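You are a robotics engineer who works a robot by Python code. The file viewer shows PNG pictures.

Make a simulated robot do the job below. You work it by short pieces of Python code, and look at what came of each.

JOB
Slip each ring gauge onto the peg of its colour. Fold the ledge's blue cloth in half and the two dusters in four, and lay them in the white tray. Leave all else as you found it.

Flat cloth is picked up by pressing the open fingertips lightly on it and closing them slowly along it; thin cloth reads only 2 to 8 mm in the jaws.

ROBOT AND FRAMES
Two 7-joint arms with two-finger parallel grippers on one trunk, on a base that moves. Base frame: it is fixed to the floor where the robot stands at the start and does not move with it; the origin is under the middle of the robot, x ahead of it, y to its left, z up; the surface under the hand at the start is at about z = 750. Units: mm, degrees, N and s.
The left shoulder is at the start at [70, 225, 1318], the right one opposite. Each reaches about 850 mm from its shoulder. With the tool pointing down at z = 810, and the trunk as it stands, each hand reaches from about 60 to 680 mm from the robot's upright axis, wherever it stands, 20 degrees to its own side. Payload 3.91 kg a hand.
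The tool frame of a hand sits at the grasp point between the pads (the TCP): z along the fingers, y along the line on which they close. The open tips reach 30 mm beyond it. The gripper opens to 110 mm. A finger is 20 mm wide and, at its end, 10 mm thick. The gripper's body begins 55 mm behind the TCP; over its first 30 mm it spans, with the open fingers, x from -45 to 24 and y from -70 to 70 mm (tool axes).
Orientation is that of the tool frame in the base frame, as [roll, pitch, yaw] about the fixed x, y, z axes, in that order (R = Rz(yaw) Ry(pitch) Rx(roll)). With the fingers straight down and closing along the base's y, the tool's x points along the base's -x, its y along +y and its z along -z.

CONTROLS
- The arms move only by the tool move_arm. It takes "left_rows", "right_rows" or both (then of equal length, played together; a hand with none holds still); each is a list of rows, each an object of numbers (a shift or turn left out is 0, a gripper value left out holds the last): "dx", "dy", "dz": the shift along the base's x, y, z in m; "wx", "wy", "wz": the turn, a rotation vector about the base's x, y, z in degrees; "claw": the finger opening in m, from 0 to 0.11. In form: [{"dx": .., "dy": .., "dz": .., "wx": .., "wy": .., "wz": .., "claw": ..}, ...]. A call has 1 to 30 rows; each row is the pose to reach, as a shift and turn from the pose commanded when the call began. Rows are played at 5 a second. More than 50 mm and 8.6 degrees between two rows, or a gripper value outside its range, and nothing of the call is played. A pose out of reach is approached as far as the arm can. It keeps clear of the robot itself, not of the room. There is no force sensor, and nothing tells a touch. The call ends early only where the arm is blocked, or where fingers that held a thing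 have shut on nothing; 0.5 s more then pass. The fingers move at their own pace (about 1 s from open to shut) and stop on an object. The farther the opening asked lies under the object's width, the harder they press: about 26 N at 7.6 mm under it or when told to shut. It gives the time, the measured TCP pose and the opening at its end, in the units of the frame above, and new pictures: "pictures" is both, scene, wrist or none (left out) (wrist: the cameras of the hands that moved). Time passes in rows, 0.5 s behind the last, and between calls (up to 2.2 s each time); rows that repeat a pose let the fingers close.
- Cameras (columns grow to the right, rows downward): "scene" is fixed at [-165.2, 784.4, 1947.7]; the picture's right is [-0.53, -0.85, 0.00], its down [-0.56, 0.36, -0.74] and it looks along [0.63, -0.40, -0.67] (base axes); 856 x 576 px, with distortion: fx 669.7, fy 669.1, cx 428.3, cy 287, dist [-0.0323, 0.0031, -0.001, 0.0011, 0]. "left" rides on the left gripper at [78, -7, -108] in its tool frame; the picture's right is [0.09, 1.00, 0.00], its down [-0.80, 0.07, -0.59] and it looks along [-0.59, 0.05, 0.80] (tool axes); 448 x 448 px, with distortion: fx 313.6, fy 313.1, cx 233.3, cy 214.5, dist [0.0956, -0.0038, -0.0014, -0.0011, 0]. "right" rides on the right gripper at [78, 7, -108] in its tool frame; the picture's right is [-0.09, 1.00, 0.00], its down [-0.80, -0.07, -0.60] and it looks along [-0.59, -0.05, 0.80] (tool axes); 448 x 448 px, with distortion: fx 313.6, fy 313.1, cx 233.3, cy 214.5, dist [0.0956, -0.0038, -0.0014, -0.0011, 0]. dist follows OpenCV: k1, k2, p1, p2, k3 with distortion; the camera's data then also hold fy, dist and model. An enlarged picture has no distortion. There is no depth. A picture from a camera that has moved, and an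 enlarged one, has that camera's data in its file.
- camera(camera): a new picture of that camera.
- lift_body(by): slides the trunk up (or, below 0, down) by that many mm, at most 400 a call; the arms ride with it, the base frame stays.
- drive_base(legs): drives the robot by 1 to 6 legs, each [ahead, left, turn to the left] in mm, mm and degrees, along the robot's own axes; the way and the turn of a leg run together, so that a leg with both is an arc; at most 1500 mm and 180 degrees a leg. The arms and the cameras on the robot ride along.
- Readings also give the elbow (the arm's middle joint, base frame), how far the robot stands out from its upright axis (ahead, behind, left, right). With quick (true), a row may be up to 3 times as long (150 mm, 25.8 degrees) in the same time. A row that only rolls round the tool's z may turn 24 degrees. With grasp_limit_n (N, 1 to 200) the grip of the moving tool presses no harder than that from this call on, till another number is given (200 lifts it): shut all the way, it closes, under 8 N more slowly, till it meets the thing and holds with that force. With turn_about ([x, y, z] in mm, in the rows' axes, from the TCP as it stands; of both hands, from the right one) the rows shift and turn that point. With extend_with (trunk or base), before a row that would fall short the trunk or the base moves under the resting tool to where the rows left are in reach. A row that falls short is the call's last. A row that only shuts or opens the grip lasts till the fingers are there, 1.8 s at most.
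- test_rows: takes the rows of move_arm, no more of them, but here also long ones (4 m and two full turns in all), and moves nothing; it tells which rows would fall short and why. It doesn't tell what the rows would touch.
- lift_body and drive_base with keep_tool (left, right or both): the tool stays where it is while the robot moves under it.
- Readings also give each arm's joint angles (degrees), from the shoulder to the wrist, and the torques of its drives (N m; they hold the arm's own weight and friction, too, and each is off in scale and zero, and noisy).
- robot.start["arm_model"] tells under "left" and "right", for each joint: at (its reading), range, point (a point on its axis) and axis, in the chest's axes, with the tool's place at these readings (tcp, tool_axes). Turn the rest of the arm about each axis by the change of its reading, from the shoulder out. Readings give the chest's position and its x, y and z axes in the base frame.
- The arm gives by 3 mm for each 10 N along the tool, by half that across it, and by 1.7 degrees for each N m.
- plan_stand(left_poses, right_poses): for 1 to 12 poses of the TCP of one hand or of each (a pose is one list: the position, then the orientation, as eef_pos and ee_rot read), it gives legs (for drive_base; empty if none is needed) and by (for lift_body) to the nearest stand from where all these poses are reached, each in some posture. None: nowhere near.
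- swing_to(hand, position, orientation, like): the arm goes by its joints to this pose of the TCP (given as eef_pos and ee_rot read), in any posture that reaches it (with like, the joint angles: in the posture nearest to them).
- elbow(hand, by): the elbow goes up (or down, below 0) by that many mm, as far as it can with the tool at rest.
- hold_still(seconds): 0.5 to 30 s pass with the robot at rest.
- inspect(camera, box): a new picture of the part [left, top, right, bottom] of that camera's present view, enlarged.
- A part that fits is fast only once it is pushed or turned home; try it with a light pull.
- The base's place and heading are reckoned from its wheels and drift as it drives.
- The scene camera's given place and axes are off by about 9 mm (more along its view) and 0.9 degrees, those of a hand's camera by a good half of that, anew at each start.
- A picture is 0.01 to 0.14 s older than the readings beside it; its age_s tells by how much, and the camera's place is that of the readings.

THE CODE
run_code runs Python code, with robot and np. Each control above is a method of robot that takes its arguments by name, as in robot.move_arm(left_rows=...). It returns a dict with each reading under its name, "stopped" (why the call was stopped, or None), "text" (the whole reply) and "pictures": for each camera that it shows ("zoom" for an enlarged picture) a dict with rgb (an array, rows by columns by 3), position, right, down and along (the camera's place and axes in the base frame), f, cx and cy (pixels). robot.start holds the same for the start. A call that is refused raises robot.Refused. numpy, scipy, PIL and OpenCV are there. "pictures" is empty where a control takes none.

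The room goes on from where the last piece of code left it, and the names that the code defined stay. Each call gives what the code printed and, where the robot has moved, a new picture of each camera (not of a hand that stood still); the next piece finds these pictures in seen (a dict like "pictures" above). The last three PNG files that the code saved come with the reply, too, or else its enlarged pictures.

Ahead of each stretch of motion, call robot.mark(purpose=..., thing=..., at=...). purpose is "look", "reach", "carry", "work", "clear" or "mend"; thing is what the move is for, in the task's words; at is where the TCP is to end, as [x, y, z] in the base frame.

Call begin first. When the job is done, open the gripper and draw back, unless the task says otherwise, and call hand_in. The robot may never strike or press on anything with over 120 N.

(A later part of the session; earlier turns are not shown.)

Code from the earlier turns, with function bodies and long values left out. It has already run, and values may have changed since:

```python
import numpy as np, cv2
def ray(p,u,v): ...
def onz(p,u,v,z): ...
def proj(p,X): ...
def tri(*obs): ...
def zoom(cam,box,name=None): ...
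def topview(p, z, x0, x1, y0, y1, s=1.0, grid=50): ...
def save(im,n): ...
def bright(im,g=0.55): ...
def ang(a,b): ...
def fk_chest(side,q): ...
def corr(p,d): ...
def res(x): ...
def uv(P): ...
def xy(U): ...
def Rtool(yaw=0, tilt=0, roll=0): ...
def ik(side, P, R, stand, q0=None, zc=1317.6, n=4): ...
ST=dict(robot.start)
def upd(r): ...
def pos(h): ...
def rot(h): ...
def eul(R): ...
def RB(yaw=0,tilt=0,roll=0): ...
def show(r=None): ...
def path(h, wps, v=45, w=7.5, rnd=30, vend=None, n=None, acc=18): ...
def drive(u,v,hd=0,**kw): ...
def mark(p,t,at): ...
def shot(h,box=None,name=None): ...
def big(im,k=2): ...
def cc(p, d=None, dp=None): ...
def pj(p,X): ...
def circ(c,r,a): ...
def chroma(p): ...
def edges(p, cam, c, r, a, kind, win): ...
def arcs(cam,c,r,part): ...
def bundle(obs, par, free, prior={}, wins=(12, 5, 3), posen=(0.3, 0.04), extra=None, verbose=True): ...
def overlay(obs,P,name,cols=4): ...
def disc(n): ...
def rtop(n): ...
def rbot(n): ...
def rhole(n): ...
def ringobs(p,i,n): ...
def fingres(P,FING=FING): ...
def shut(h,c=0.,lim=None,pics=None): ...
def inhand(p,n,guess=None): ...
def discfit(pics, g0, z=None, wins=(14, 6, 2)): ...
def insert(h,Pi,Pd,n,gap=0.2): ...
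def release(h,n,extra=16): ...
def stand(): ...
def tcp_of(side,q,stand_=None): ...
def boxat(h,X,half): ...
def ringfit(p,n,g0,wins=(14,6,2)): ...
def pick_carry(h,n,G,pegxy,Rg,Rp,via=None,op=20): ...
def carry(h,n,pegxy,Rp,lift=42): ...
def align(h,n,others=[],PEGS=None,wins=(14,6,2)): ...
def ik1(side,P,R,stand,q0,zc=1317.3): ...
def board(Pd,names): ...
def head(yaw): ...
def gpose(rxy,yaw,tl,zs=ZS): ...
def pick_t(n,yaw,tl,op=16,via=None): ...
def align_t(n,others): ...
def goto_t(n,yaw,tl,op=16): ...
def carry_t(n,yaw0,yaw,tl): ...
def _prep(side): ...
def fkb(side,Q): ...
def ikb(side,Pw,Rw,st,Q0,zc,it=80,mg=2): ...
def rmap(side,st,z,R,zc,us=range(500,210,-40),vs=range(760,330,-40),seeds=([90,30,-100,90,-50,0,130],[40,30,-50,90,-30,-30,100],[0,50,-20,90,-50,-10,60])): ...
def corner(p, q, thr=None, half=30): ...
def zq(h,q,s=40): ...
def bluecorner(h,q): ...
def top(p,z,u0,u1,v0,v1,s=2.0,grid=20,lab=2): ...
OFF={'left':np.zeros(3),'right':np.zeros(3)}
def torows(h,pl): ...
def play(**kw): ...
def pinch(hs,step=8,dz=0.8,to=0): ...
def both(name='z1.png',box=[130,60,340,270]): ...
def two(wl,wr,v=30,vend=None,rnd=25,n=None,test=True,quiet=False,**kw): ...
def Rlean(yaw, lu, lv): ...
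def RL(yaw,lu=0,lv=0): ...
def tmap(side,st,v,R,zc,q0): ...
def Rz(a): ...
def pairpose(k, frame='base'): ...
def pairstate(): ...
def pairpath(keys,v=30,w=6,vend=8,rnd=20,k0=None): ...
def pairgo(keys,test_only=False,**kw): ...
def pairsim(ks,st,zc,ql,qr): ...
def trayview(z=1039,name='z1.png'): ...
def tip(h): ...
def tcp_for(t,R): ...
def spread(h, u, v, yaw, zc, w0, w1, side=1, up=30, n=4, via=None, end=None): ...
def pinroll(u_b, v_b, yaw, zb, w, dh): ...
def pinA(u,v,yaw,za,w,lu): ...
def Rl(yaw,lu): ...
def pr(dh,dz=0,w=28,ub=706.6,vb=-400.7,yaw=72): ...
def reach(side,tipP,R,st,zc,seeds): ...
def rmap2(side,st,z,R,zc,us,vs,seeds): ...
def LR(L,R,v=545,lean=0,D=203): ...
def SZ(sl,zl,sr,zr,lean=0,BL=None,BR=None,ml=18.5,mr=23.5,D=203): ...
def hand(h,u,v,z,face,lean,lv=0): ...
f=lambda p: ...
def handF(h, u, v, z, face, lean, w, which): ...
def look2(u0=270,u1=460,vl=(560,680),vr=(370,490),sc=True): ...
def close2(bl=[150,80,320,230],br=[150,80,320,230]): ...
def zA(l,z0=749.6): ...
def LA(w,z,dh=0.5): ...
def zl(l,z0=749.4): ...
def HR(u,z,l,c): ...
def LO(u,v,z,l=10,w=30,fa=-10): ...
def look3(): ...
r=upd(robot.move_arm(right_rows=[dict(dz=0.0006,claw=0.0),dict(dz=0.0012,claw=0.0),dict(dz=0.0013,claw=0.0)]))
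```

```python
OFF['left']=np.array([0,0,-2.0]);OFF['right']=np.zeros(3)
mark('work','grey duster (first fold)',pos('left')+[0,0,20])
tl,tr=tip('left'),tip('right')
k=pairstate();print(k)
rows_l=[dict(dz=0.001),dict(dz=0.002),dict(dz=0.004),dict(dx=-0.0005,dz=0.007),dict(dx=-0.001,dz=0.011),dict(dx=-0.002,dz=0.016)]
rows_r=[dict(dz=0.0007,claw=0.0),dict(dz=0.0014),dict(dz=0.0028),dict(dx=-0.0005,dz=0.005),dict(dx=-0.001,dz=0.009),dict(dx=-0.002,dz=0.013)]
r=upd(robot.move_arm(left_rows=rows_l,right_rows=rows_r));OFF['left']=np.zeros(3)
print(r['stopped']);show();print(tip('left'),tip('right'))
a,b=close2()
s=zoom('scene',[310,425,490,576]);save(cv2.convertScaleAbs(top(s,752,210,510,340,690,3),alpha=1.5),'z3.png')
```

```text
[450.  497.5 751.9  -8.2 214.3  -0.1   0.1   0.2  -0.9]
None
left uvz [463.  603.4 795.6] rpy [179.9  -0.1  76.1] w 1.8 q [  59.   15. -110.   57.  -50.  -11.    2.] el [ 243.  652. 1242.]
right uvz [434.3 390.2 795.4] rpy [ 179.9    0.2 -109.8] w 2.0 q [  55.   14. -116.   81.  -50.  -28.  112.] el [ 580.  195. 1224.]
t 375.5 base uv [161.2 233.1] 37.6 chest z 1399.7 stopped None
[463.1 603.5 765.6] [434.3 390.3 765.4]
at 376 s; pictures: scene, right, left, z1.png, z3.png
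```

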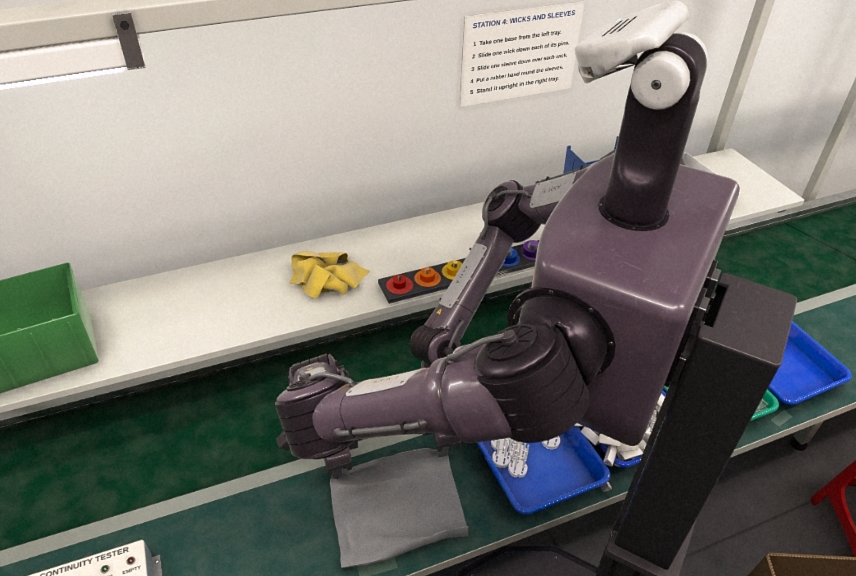

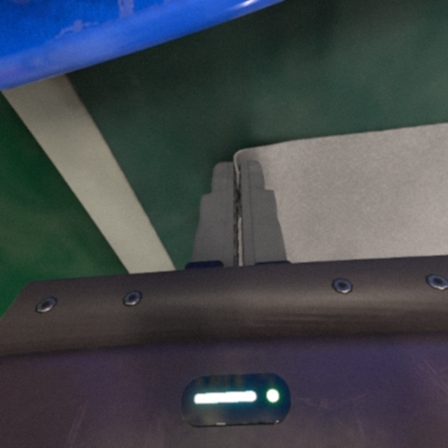

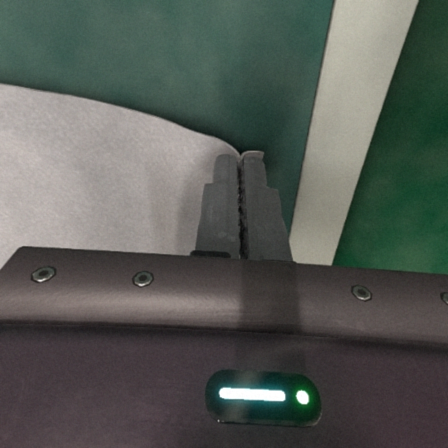

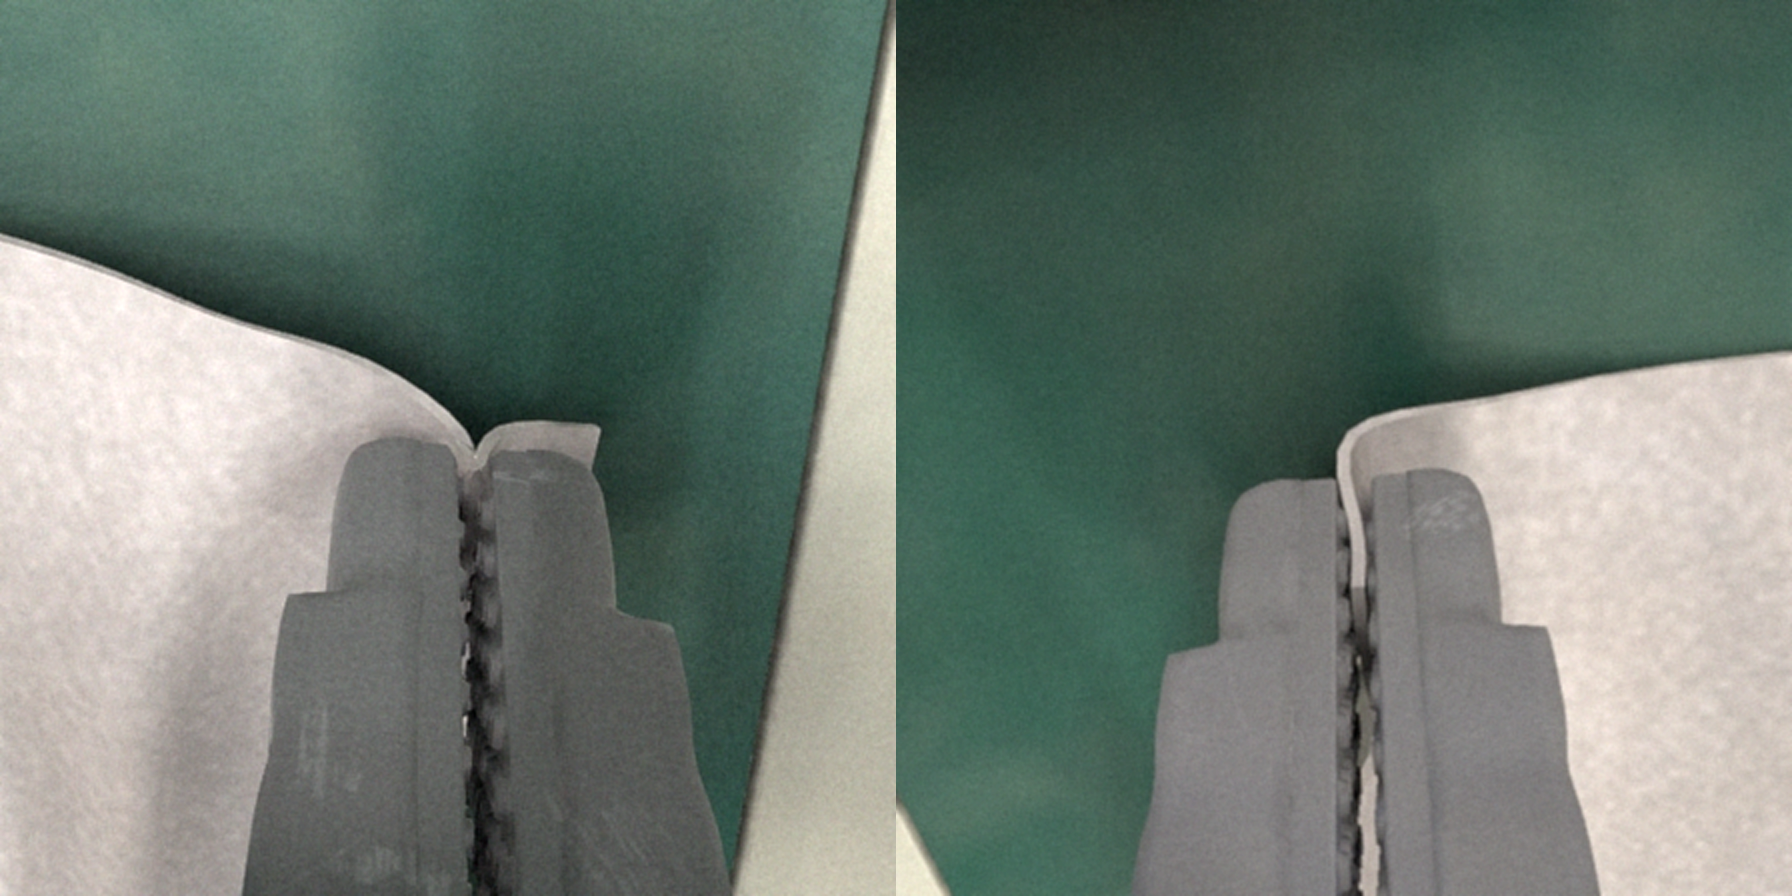

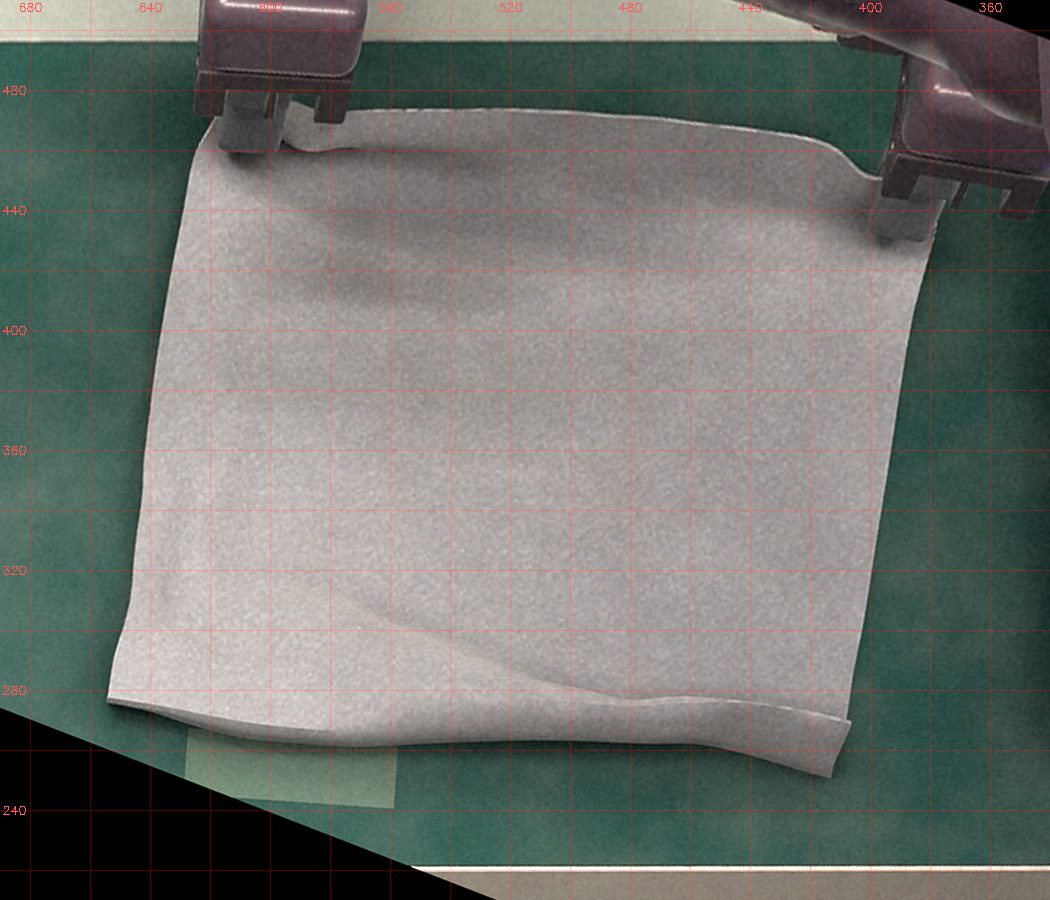

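```python
s1=zoom('scene',[410,505,480,560]);save(cv2.convertScaleAbs(big(s1['rgb'],1.3),alpha=1.6),'z1.png')
s2=zoom('scene',[335,520,415,576]);save(cv2.convertScaleAbs(big(s2['rgb'],1.3),alpha=1.6),'z2.png')
a=shot('left');b=shot('right');save(np.hstack([f(a),f(b)]),'z3.png')
```

```text
at 376 s; pictures: z1.png, z2.png, z3.png
```

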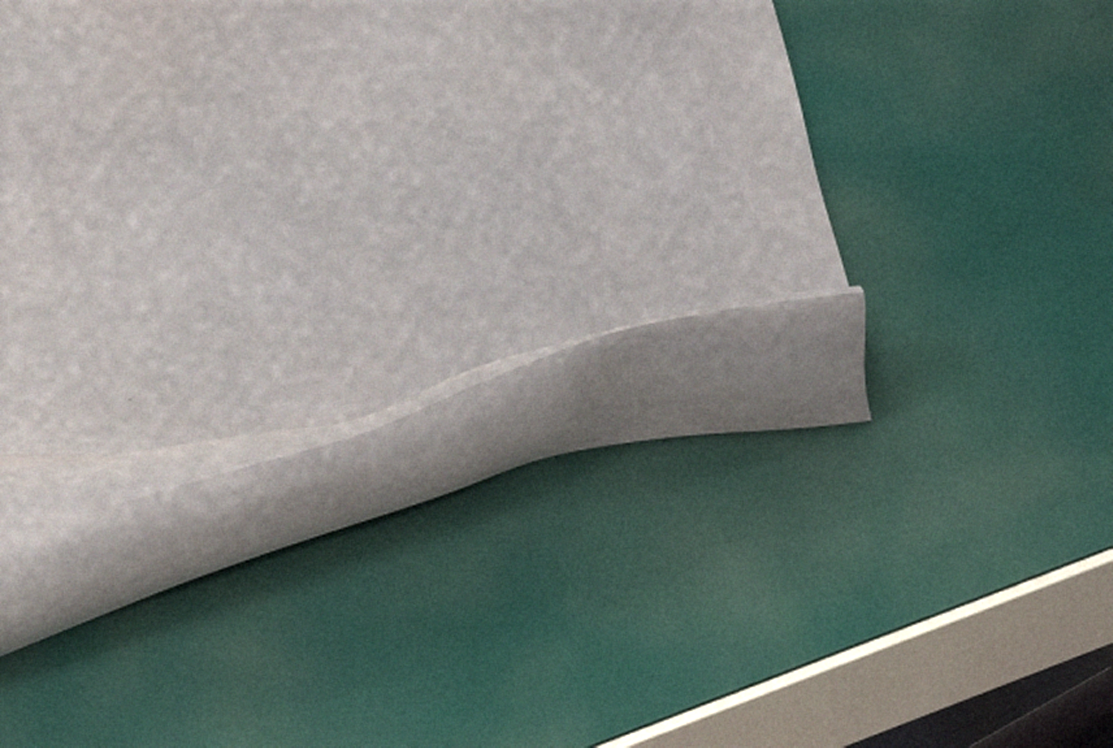

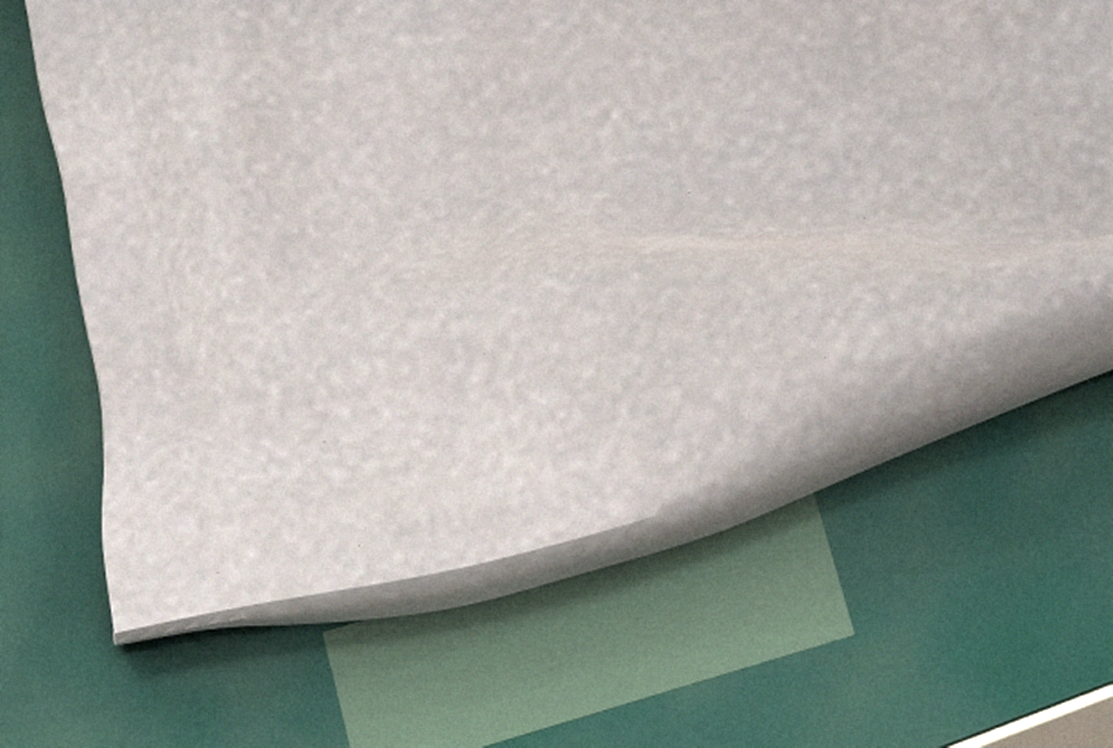

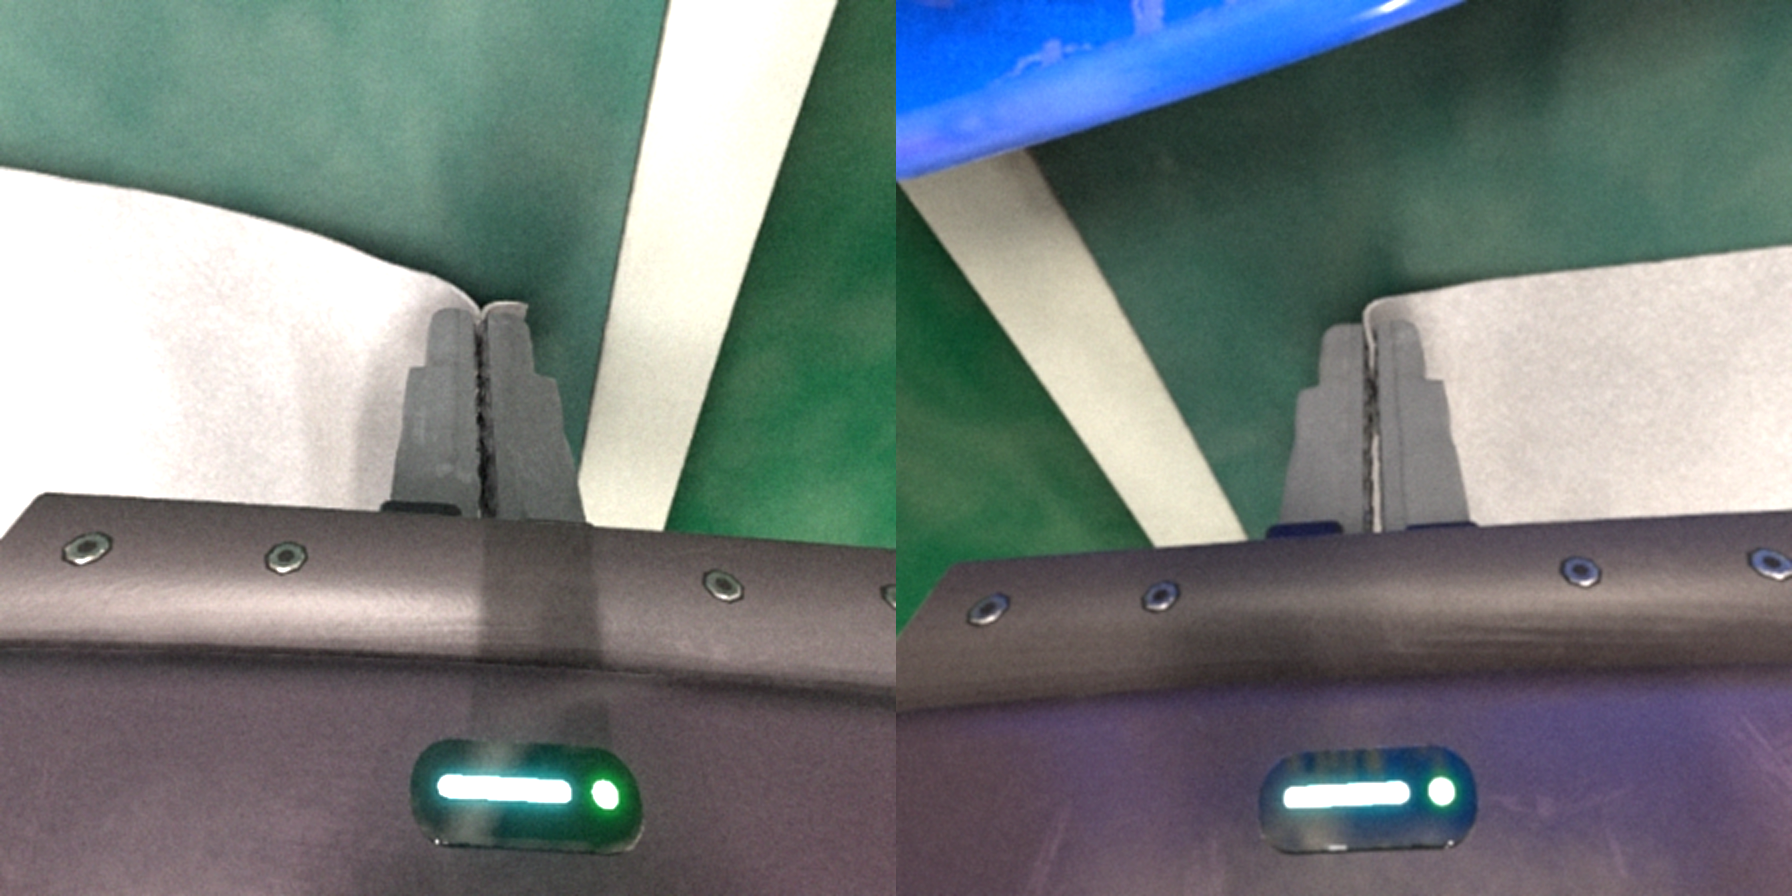

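```python
k=pairstate();print(k)
al=np.array([np.cos(np.radians(-8)),np.sin(np.radians(-8))])
c=k[:2]+32*al
mark('mend','grey duster (unroll near hem)',xy([c[0],c[1]+107,790]))
r=pairgo([[c[0],c[1],761,k[3],k[4],-6,0,0,0]],v=7,vend=5)
s1=zoom('scene',[405,495,475,550]);save(cv2.convertScaleAbs(big(s1['rgb'],1.3),alpha=1.6),'z1.png')
s2=zoom('scene',[330,510,410,566]);save(cv2.convertScaleAbs(big(s2['rgb'],1.3),alpha=1.6),'z2.png')
s=zoom('scene',[310,425,490,576]);save(cv2.convertScaleAbs(top(s,752,210,510,340,690,3),alpha=1.5),'z3.png')
```

```text
[448.7 496.9 765.5  -7.7 215.1   0.    0.1   0.2   0.2]
5 rows: every row is in reach
left uvz [497.1 599.5 790.8] rpy [-173.9    0.    72.6] w 1.8 q [  58.   -2. -113.   30.  -58.   -1.   -6.] el [ 296.  581. 1233.]
right uvz [468.6 385.4 790.6] rpy [ 174.2    0.1 -107.5] w 2.0 q [  57.   19. -117.   79.  -46.  -18.  103.] el [ 595.  179. 1236.]
t 377.8 base uv [161.2 233.1] 37.6 chest z 1399.6 stopped None
pair [479.8 492.9 760.9  -7.5 215.9  -5.9   0.    0.1   0.2]
at 378 s; pictures: scene, right, left, z1.png, z2.png, z3.png
```

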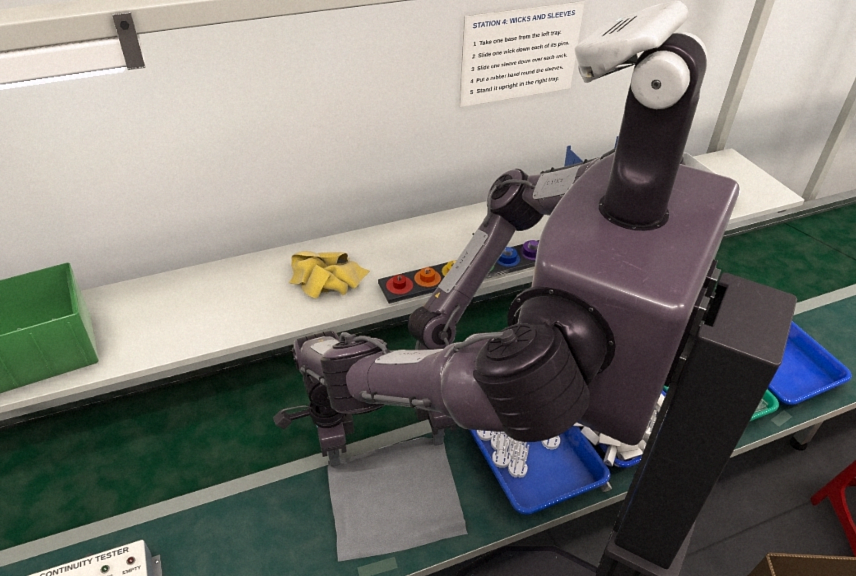

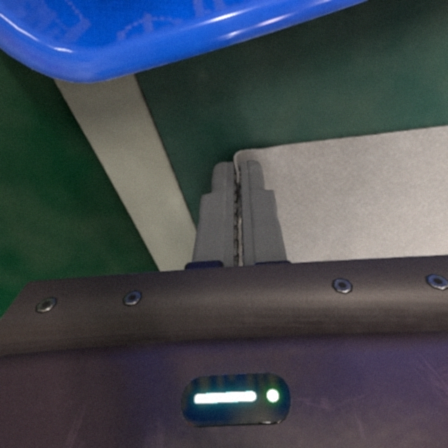

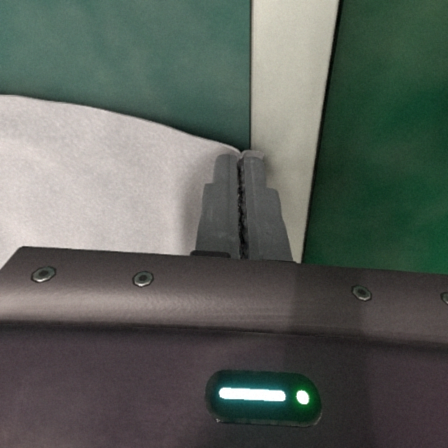

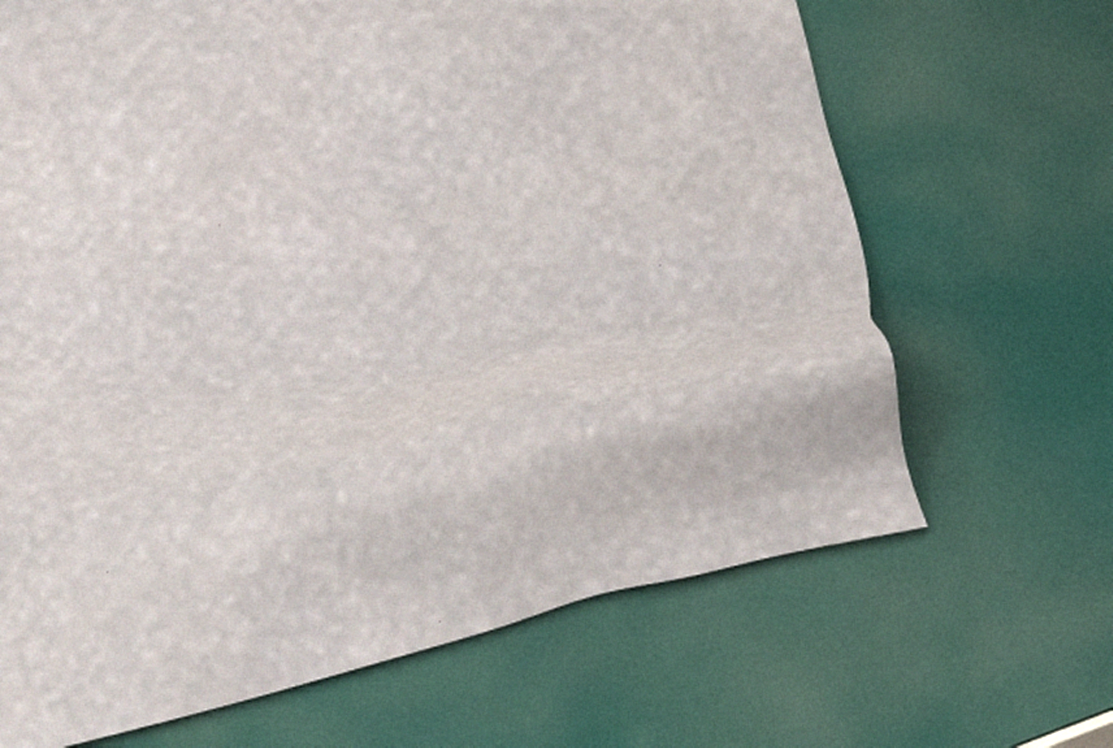

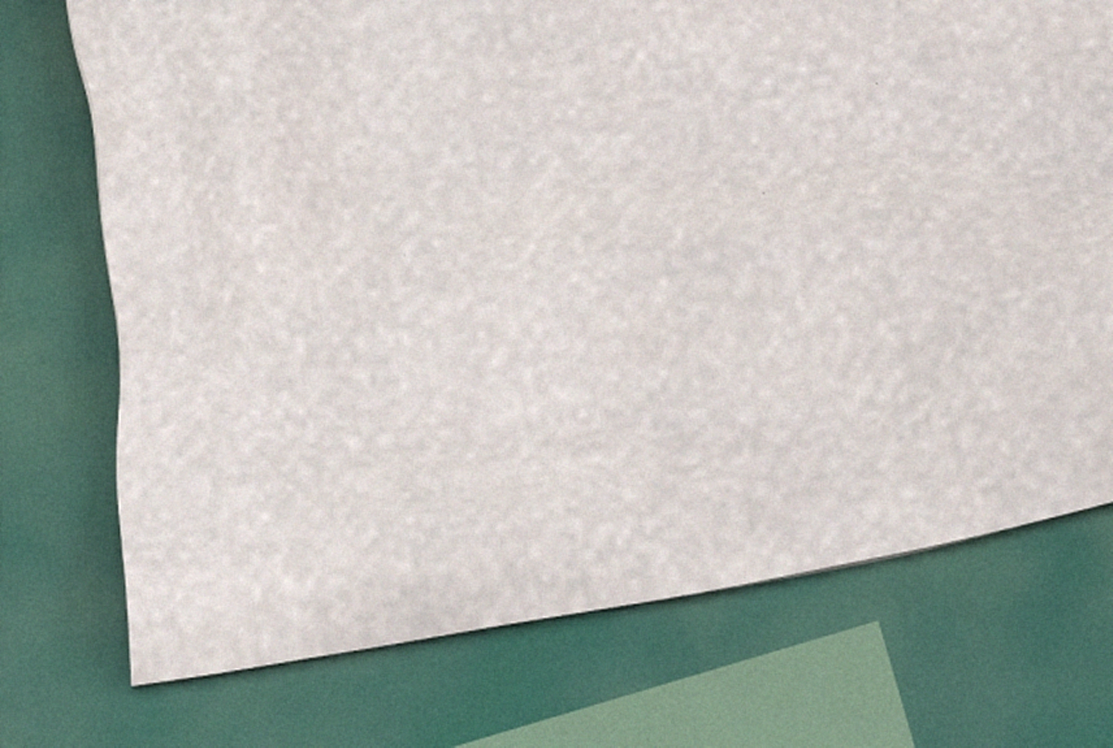

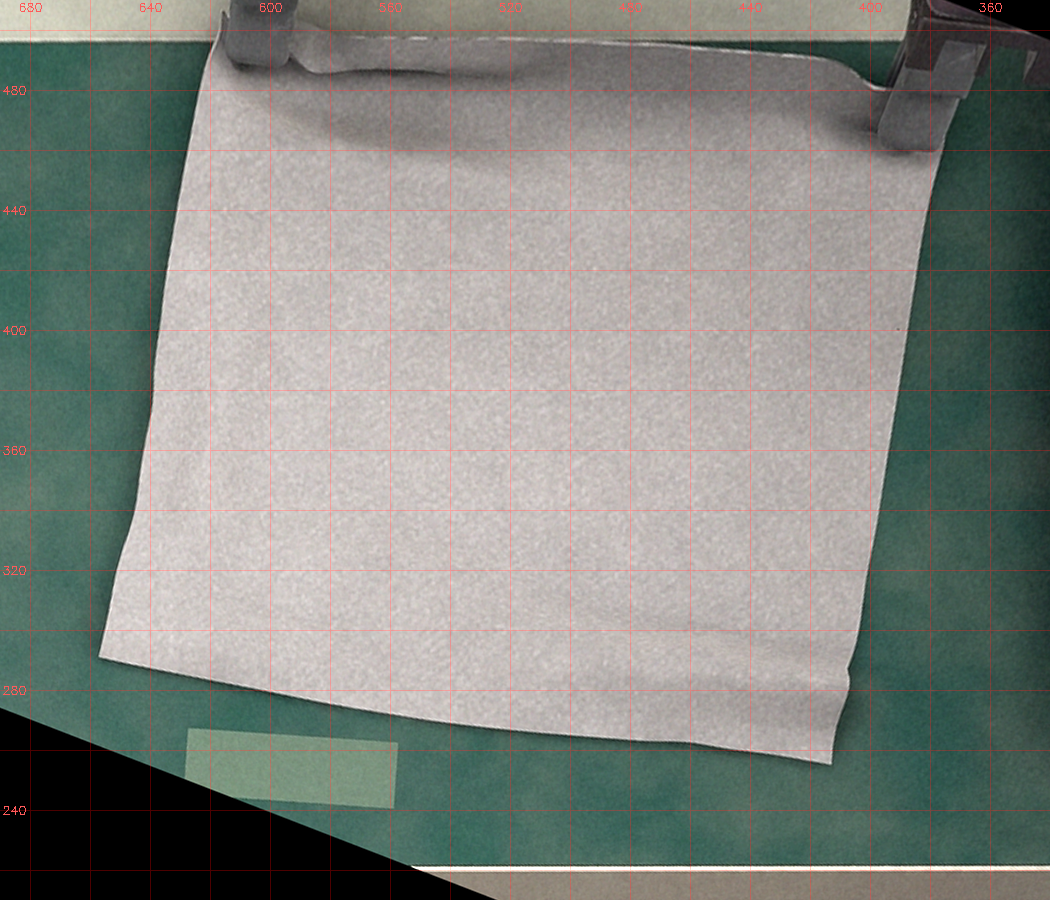

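```python
BLc=np.array([291.5,654.5]);BRc=np.array([256,410.3])
def SK(s,z,lean,off=0,ds=0,sep=214.5):
    e=(BLc-BRc)/np.linalg.norm(BLc-BRc);al=np.array([e[1],-e[0]]);c=(BLc+BRc)/2+al*s+e*off
    a=np.degrees(np.arctan2(-e[0],e[1]))-np.degrees(np.arcsin(ds/sep))
    return [c[0],c[1],z,a,sep,lean,0,0,0]
print(SK(209.6,761,-6,-9.5,-2.6),pairstate())
keys=[SK(186,796,-4,-8,-1),SK(152,828,4,-6.5,0),SK(116,842,14,-5,2),SK(80,824,24,-3,4),SK(52,796,31,-1.5,5),SK(36,773,35,0,6)]
mark('work','grey duster (first fold)',xy([keys[-1][0],keys[-1][1]+107,790]))
r=pairgo(keys,v=20,vend=6,rnd=18)
if r:
    a,b=look3()
```

```text
[np.float64(479.8030622246673), np.float64(492.8456633497995), 761, np.float64(-7.576786162903905), 214.5, -6, 0, 0, 0] [479.8 492.9 760.9  -7.5 215.9  -5.9   0.    0.1   0.2]
14 rows: right hand would fall short: row 13, 14 (row 13: the arm would meet the robot's body; short by 7.0 mm and 1.0 degrees; the last pose is in reach with the trunk moved by -50.0 mm; with extend_with the robot looks for a place from which the rows are in reach)
at 378 s; pictures: scene
```

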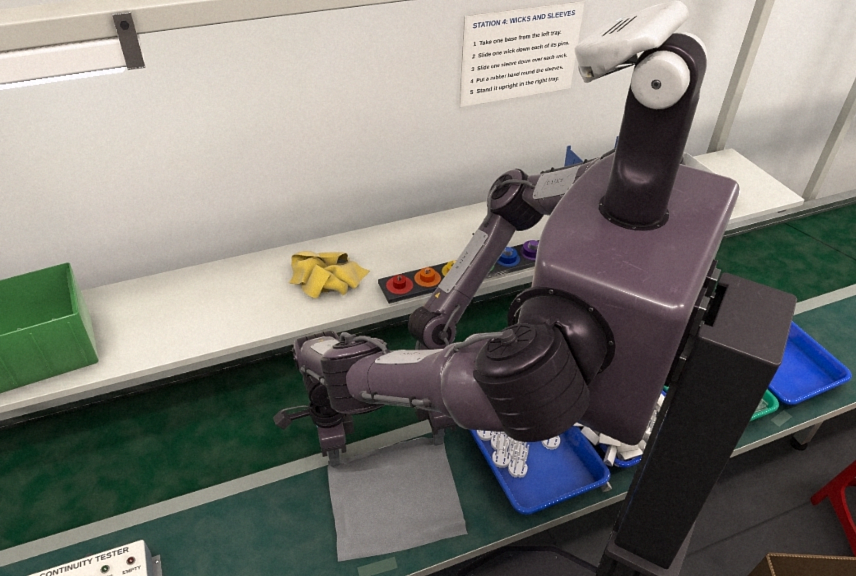

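```python
for L in [28,24,20,16]:
    keys=[SK(186,796,-4,-8,-1),SK(152,828,2,-6.5,0),SK(116,842,L*.4,-5,2),SK(80,824,L*.7,-3,4),SK(52,796,L*.9,-1.5,5),SK(36,773,L,0,6),SK(20,758,L,0,6),SK(0,785,L,0,6)]
    print(L);pairgo(keys,v=20,vend=6,rnd=18,test_only=True)
```

```text
28
16 rows: right hand would fall short: row 13, 14, 15, 16 (row 13: the arm would meet the robot's body; short by 10.0 mm and 0.0 degrees; the last pose is in reach with the trunk moved by -50.0 mm; with extend_with the robot looks for a place from which the rows are in reach)
24
16 rows: every row is in reach
20
16 rows: every row is in reach
16
16 rows: every row is in reach
at 378 s; pictures: scene
```

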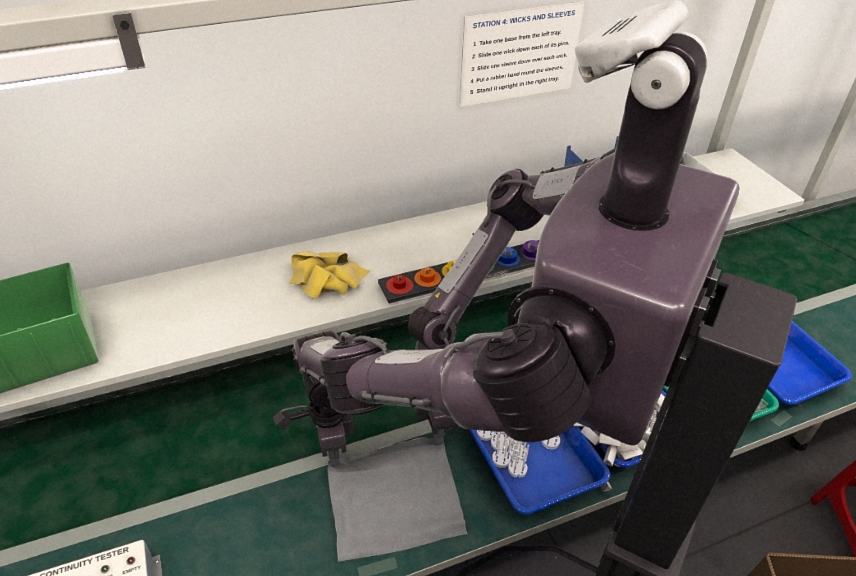

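```python
L=23
keys=[SK(186,796,-4,-8,-1),SK(152,828,2,-6.5,0),SK(116,842,L*.4,-5,2),SK(80,824,L*.7,-3,4),SK(52,796,L*.9,-1.5,5),SK(36,773,L,0,6)]
r=pairgo(keys,v=20,vend=6,rnd=18)
if r:
    a=shot('left');b=shot('right');s=zoom('scene',[310,470,490,576])
    save(np.hstack([f(a),f(b)]),'z1.png');save(cv2.convertScaleAbs(big(s['rgb'],1.5),alpha=1.5),'z2.png')
    save(cv2.convertScaleAbs(np.hstack([top(a,752,240,420,580,700,5),top(b,752,240,420,360,480,5)]),alpha=1.4),'z3.png')
```

```text
14 rows: every row is in reach
left uvz [317.  634.6 800.6] rpy [156.8   0.   70.5] w 1.8 q [  52.   54. -118.   91.   -8.  -14.  -24.] el [  57.  724. 1275.]
right uvz [279.7 424.1 800.8] rpy [-157.1   -0.1 -109.8] w 2.0 q [ 17.  -3. -90.  68. -31. -88.  76.] el [ 405.  178. 1114.]
t 383.7 base uv [161.2 233.1] 37.6 chest z 1399.6 stopped None
pair [309.9 527.3 773.1 -10.1 213.9  23.    0.2  -0.1  -0.1]
at 384 s; pictures: scene, right, left, z1.png, z2.png, z3.png
```

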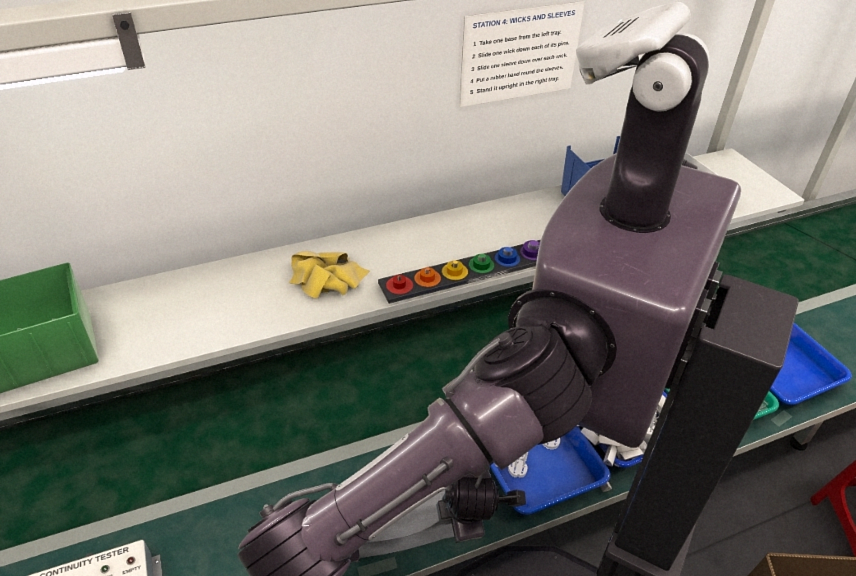

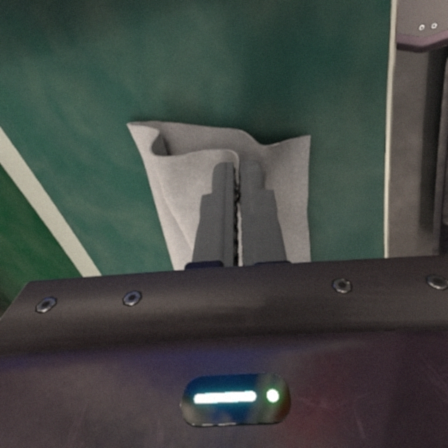

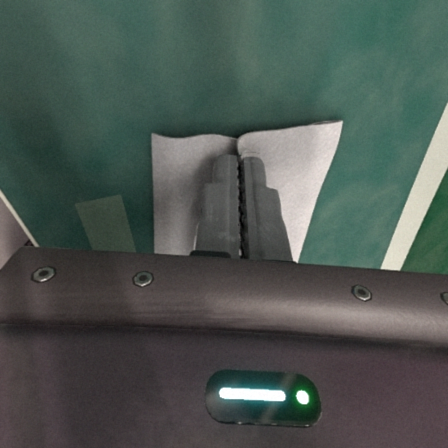

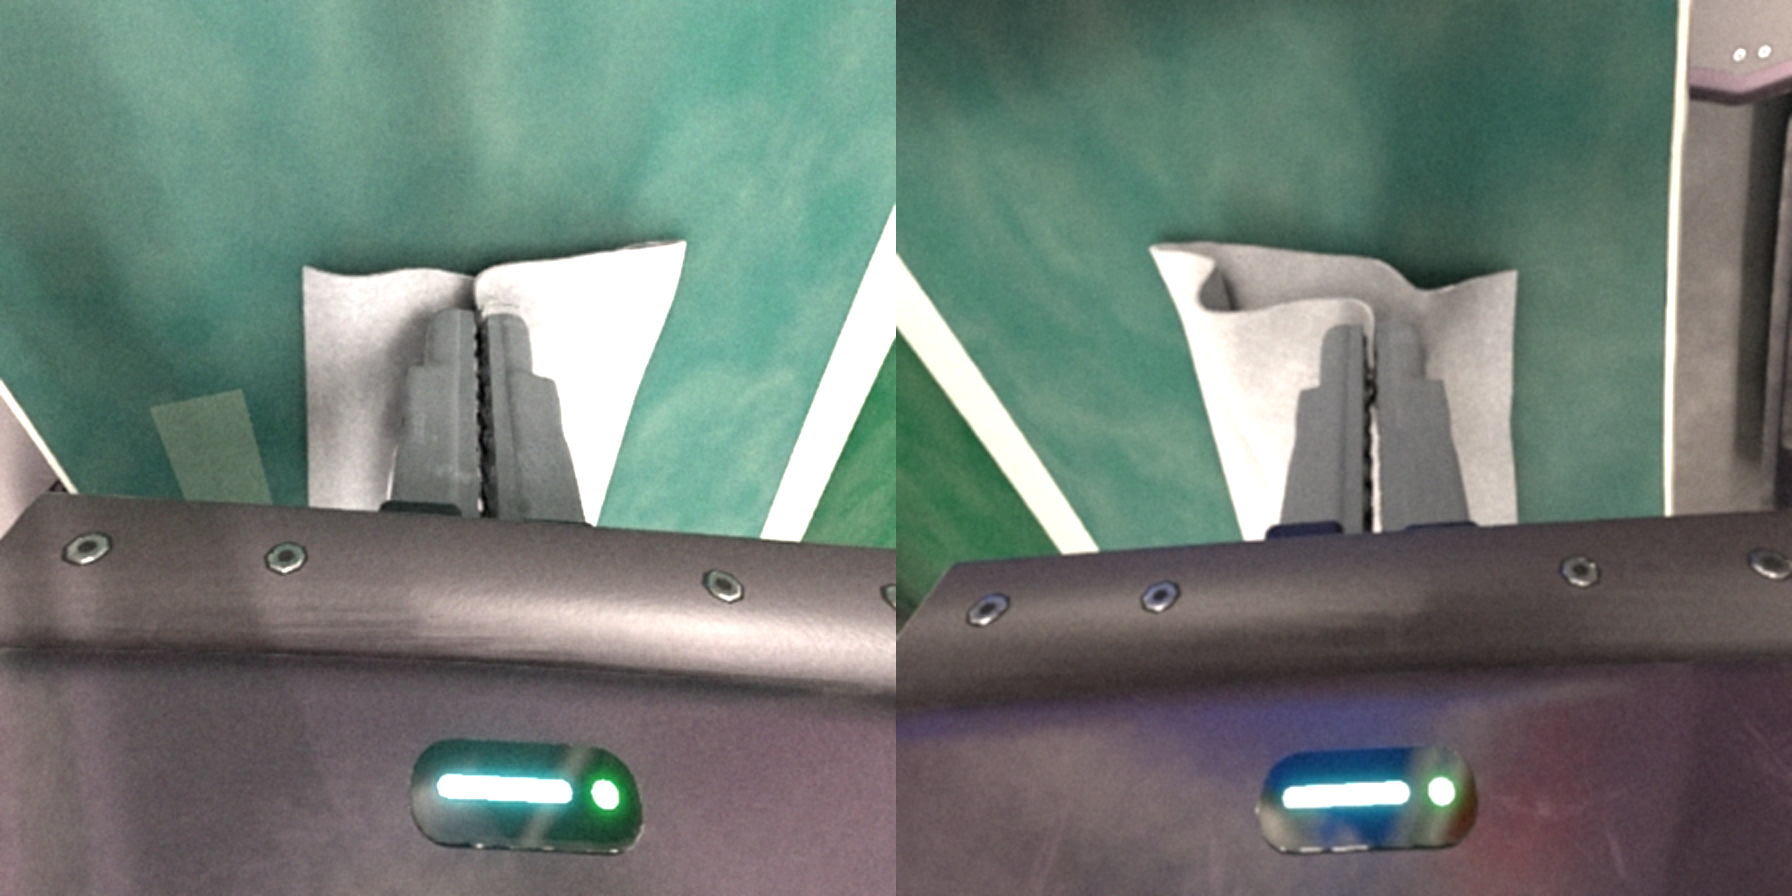

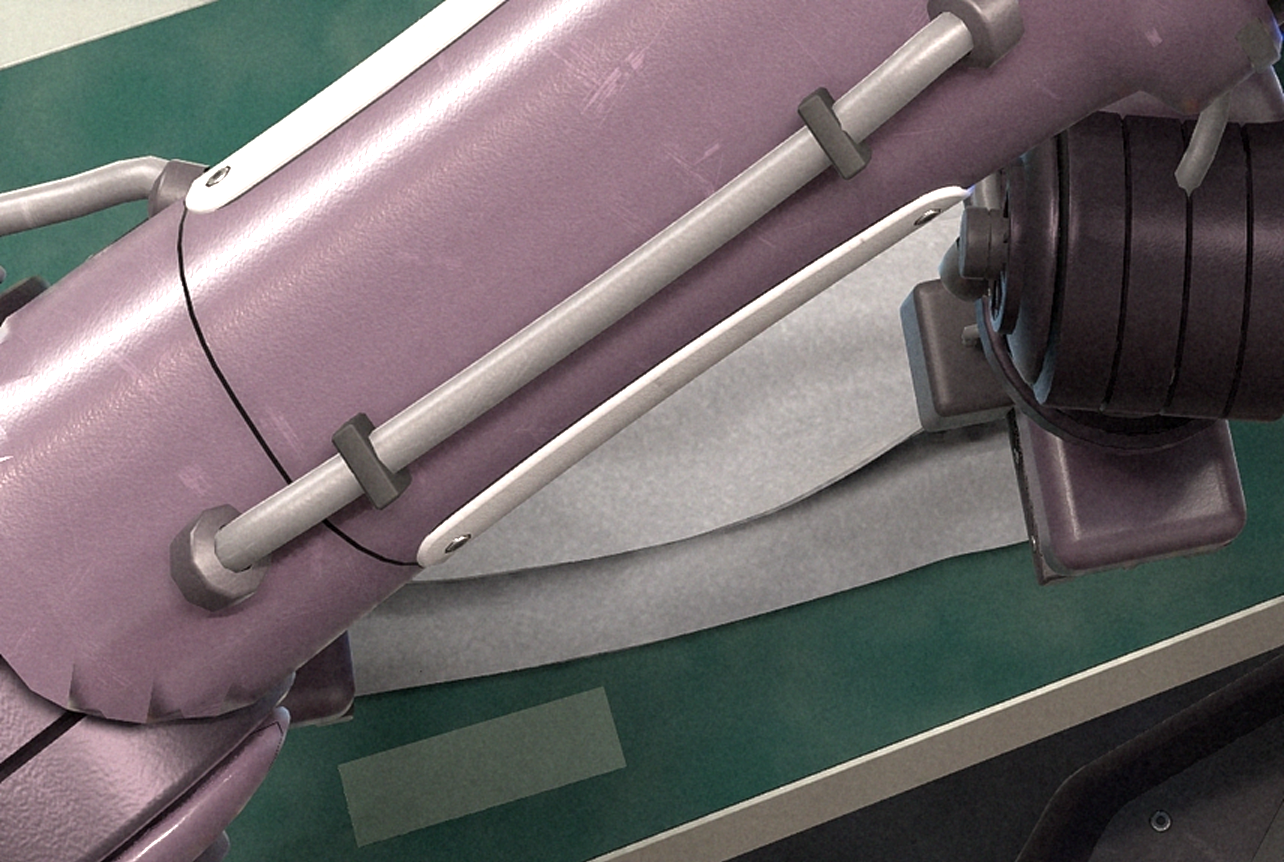

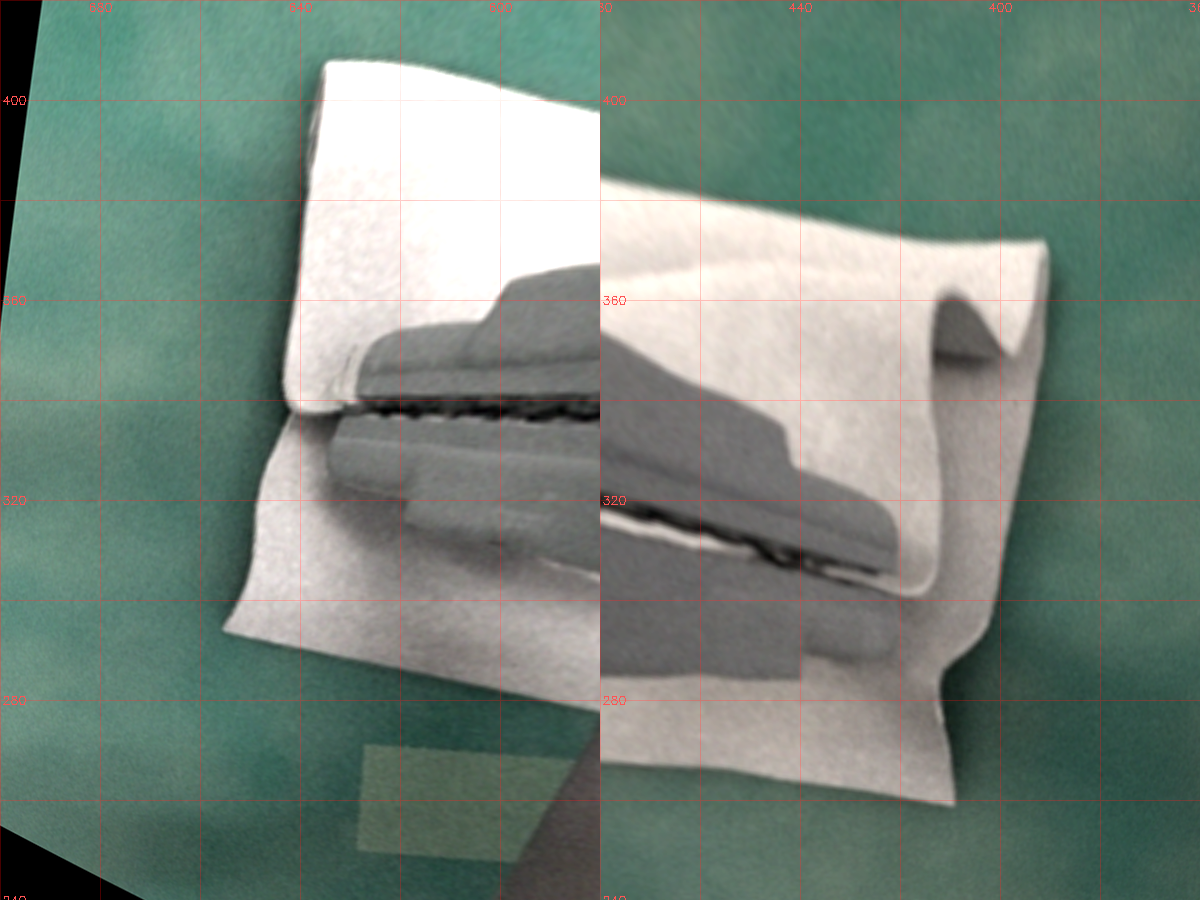

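```python
BLc=np.array([294,655.]);BRc=np.array([259,409.])
r=pairgo([SK(27,765,L,0,7),SK(23.5,759.5,L,0,7)],v=7,vend=4,rnd=5)
def lk(u0=240,u1=420,vl=(580,700),vr=(360,480),z=752):
    a=shot('left',[110,70,390,270]);b=shot('right',[80,70,360,270])
    save(np.hstack([f(a),f(b)]),'z1.png')
    save(cv2.convertScaleAbs(np.hstack([top(a,z,u0,u1,*vl,5),top(b,z,u0,u1,*vr,5)]),alpha=1.2),'z3.png');return a,b
a,b=lk()
```

```text
3 rows: every row is in reach
left uvz [305.9 636.6 786.7] rpy [156.9   0.1  70. ] w 1.8 q [  50.   53. -118.   89.   -6.  -13.  -25.] el [  56.  721. 1269.]
right uvz [269.4 424.8 786.9] rpy [-157.    -0.1 -109.8] w 2.0 q [ 17.  -6. -93.  64. -29. -85.  76.] el [ 396.  188. 1116.]
t 384.9 base uv [161.2 233.1] 37.6 chest z 1399.6 stopped None
pair [299.2 528.6 759.2  -9.8 214.9  23.   -0.3  -0.2  -0.2]
at 385 s; pictures: scene, right, left, z1.png, z3.png
```

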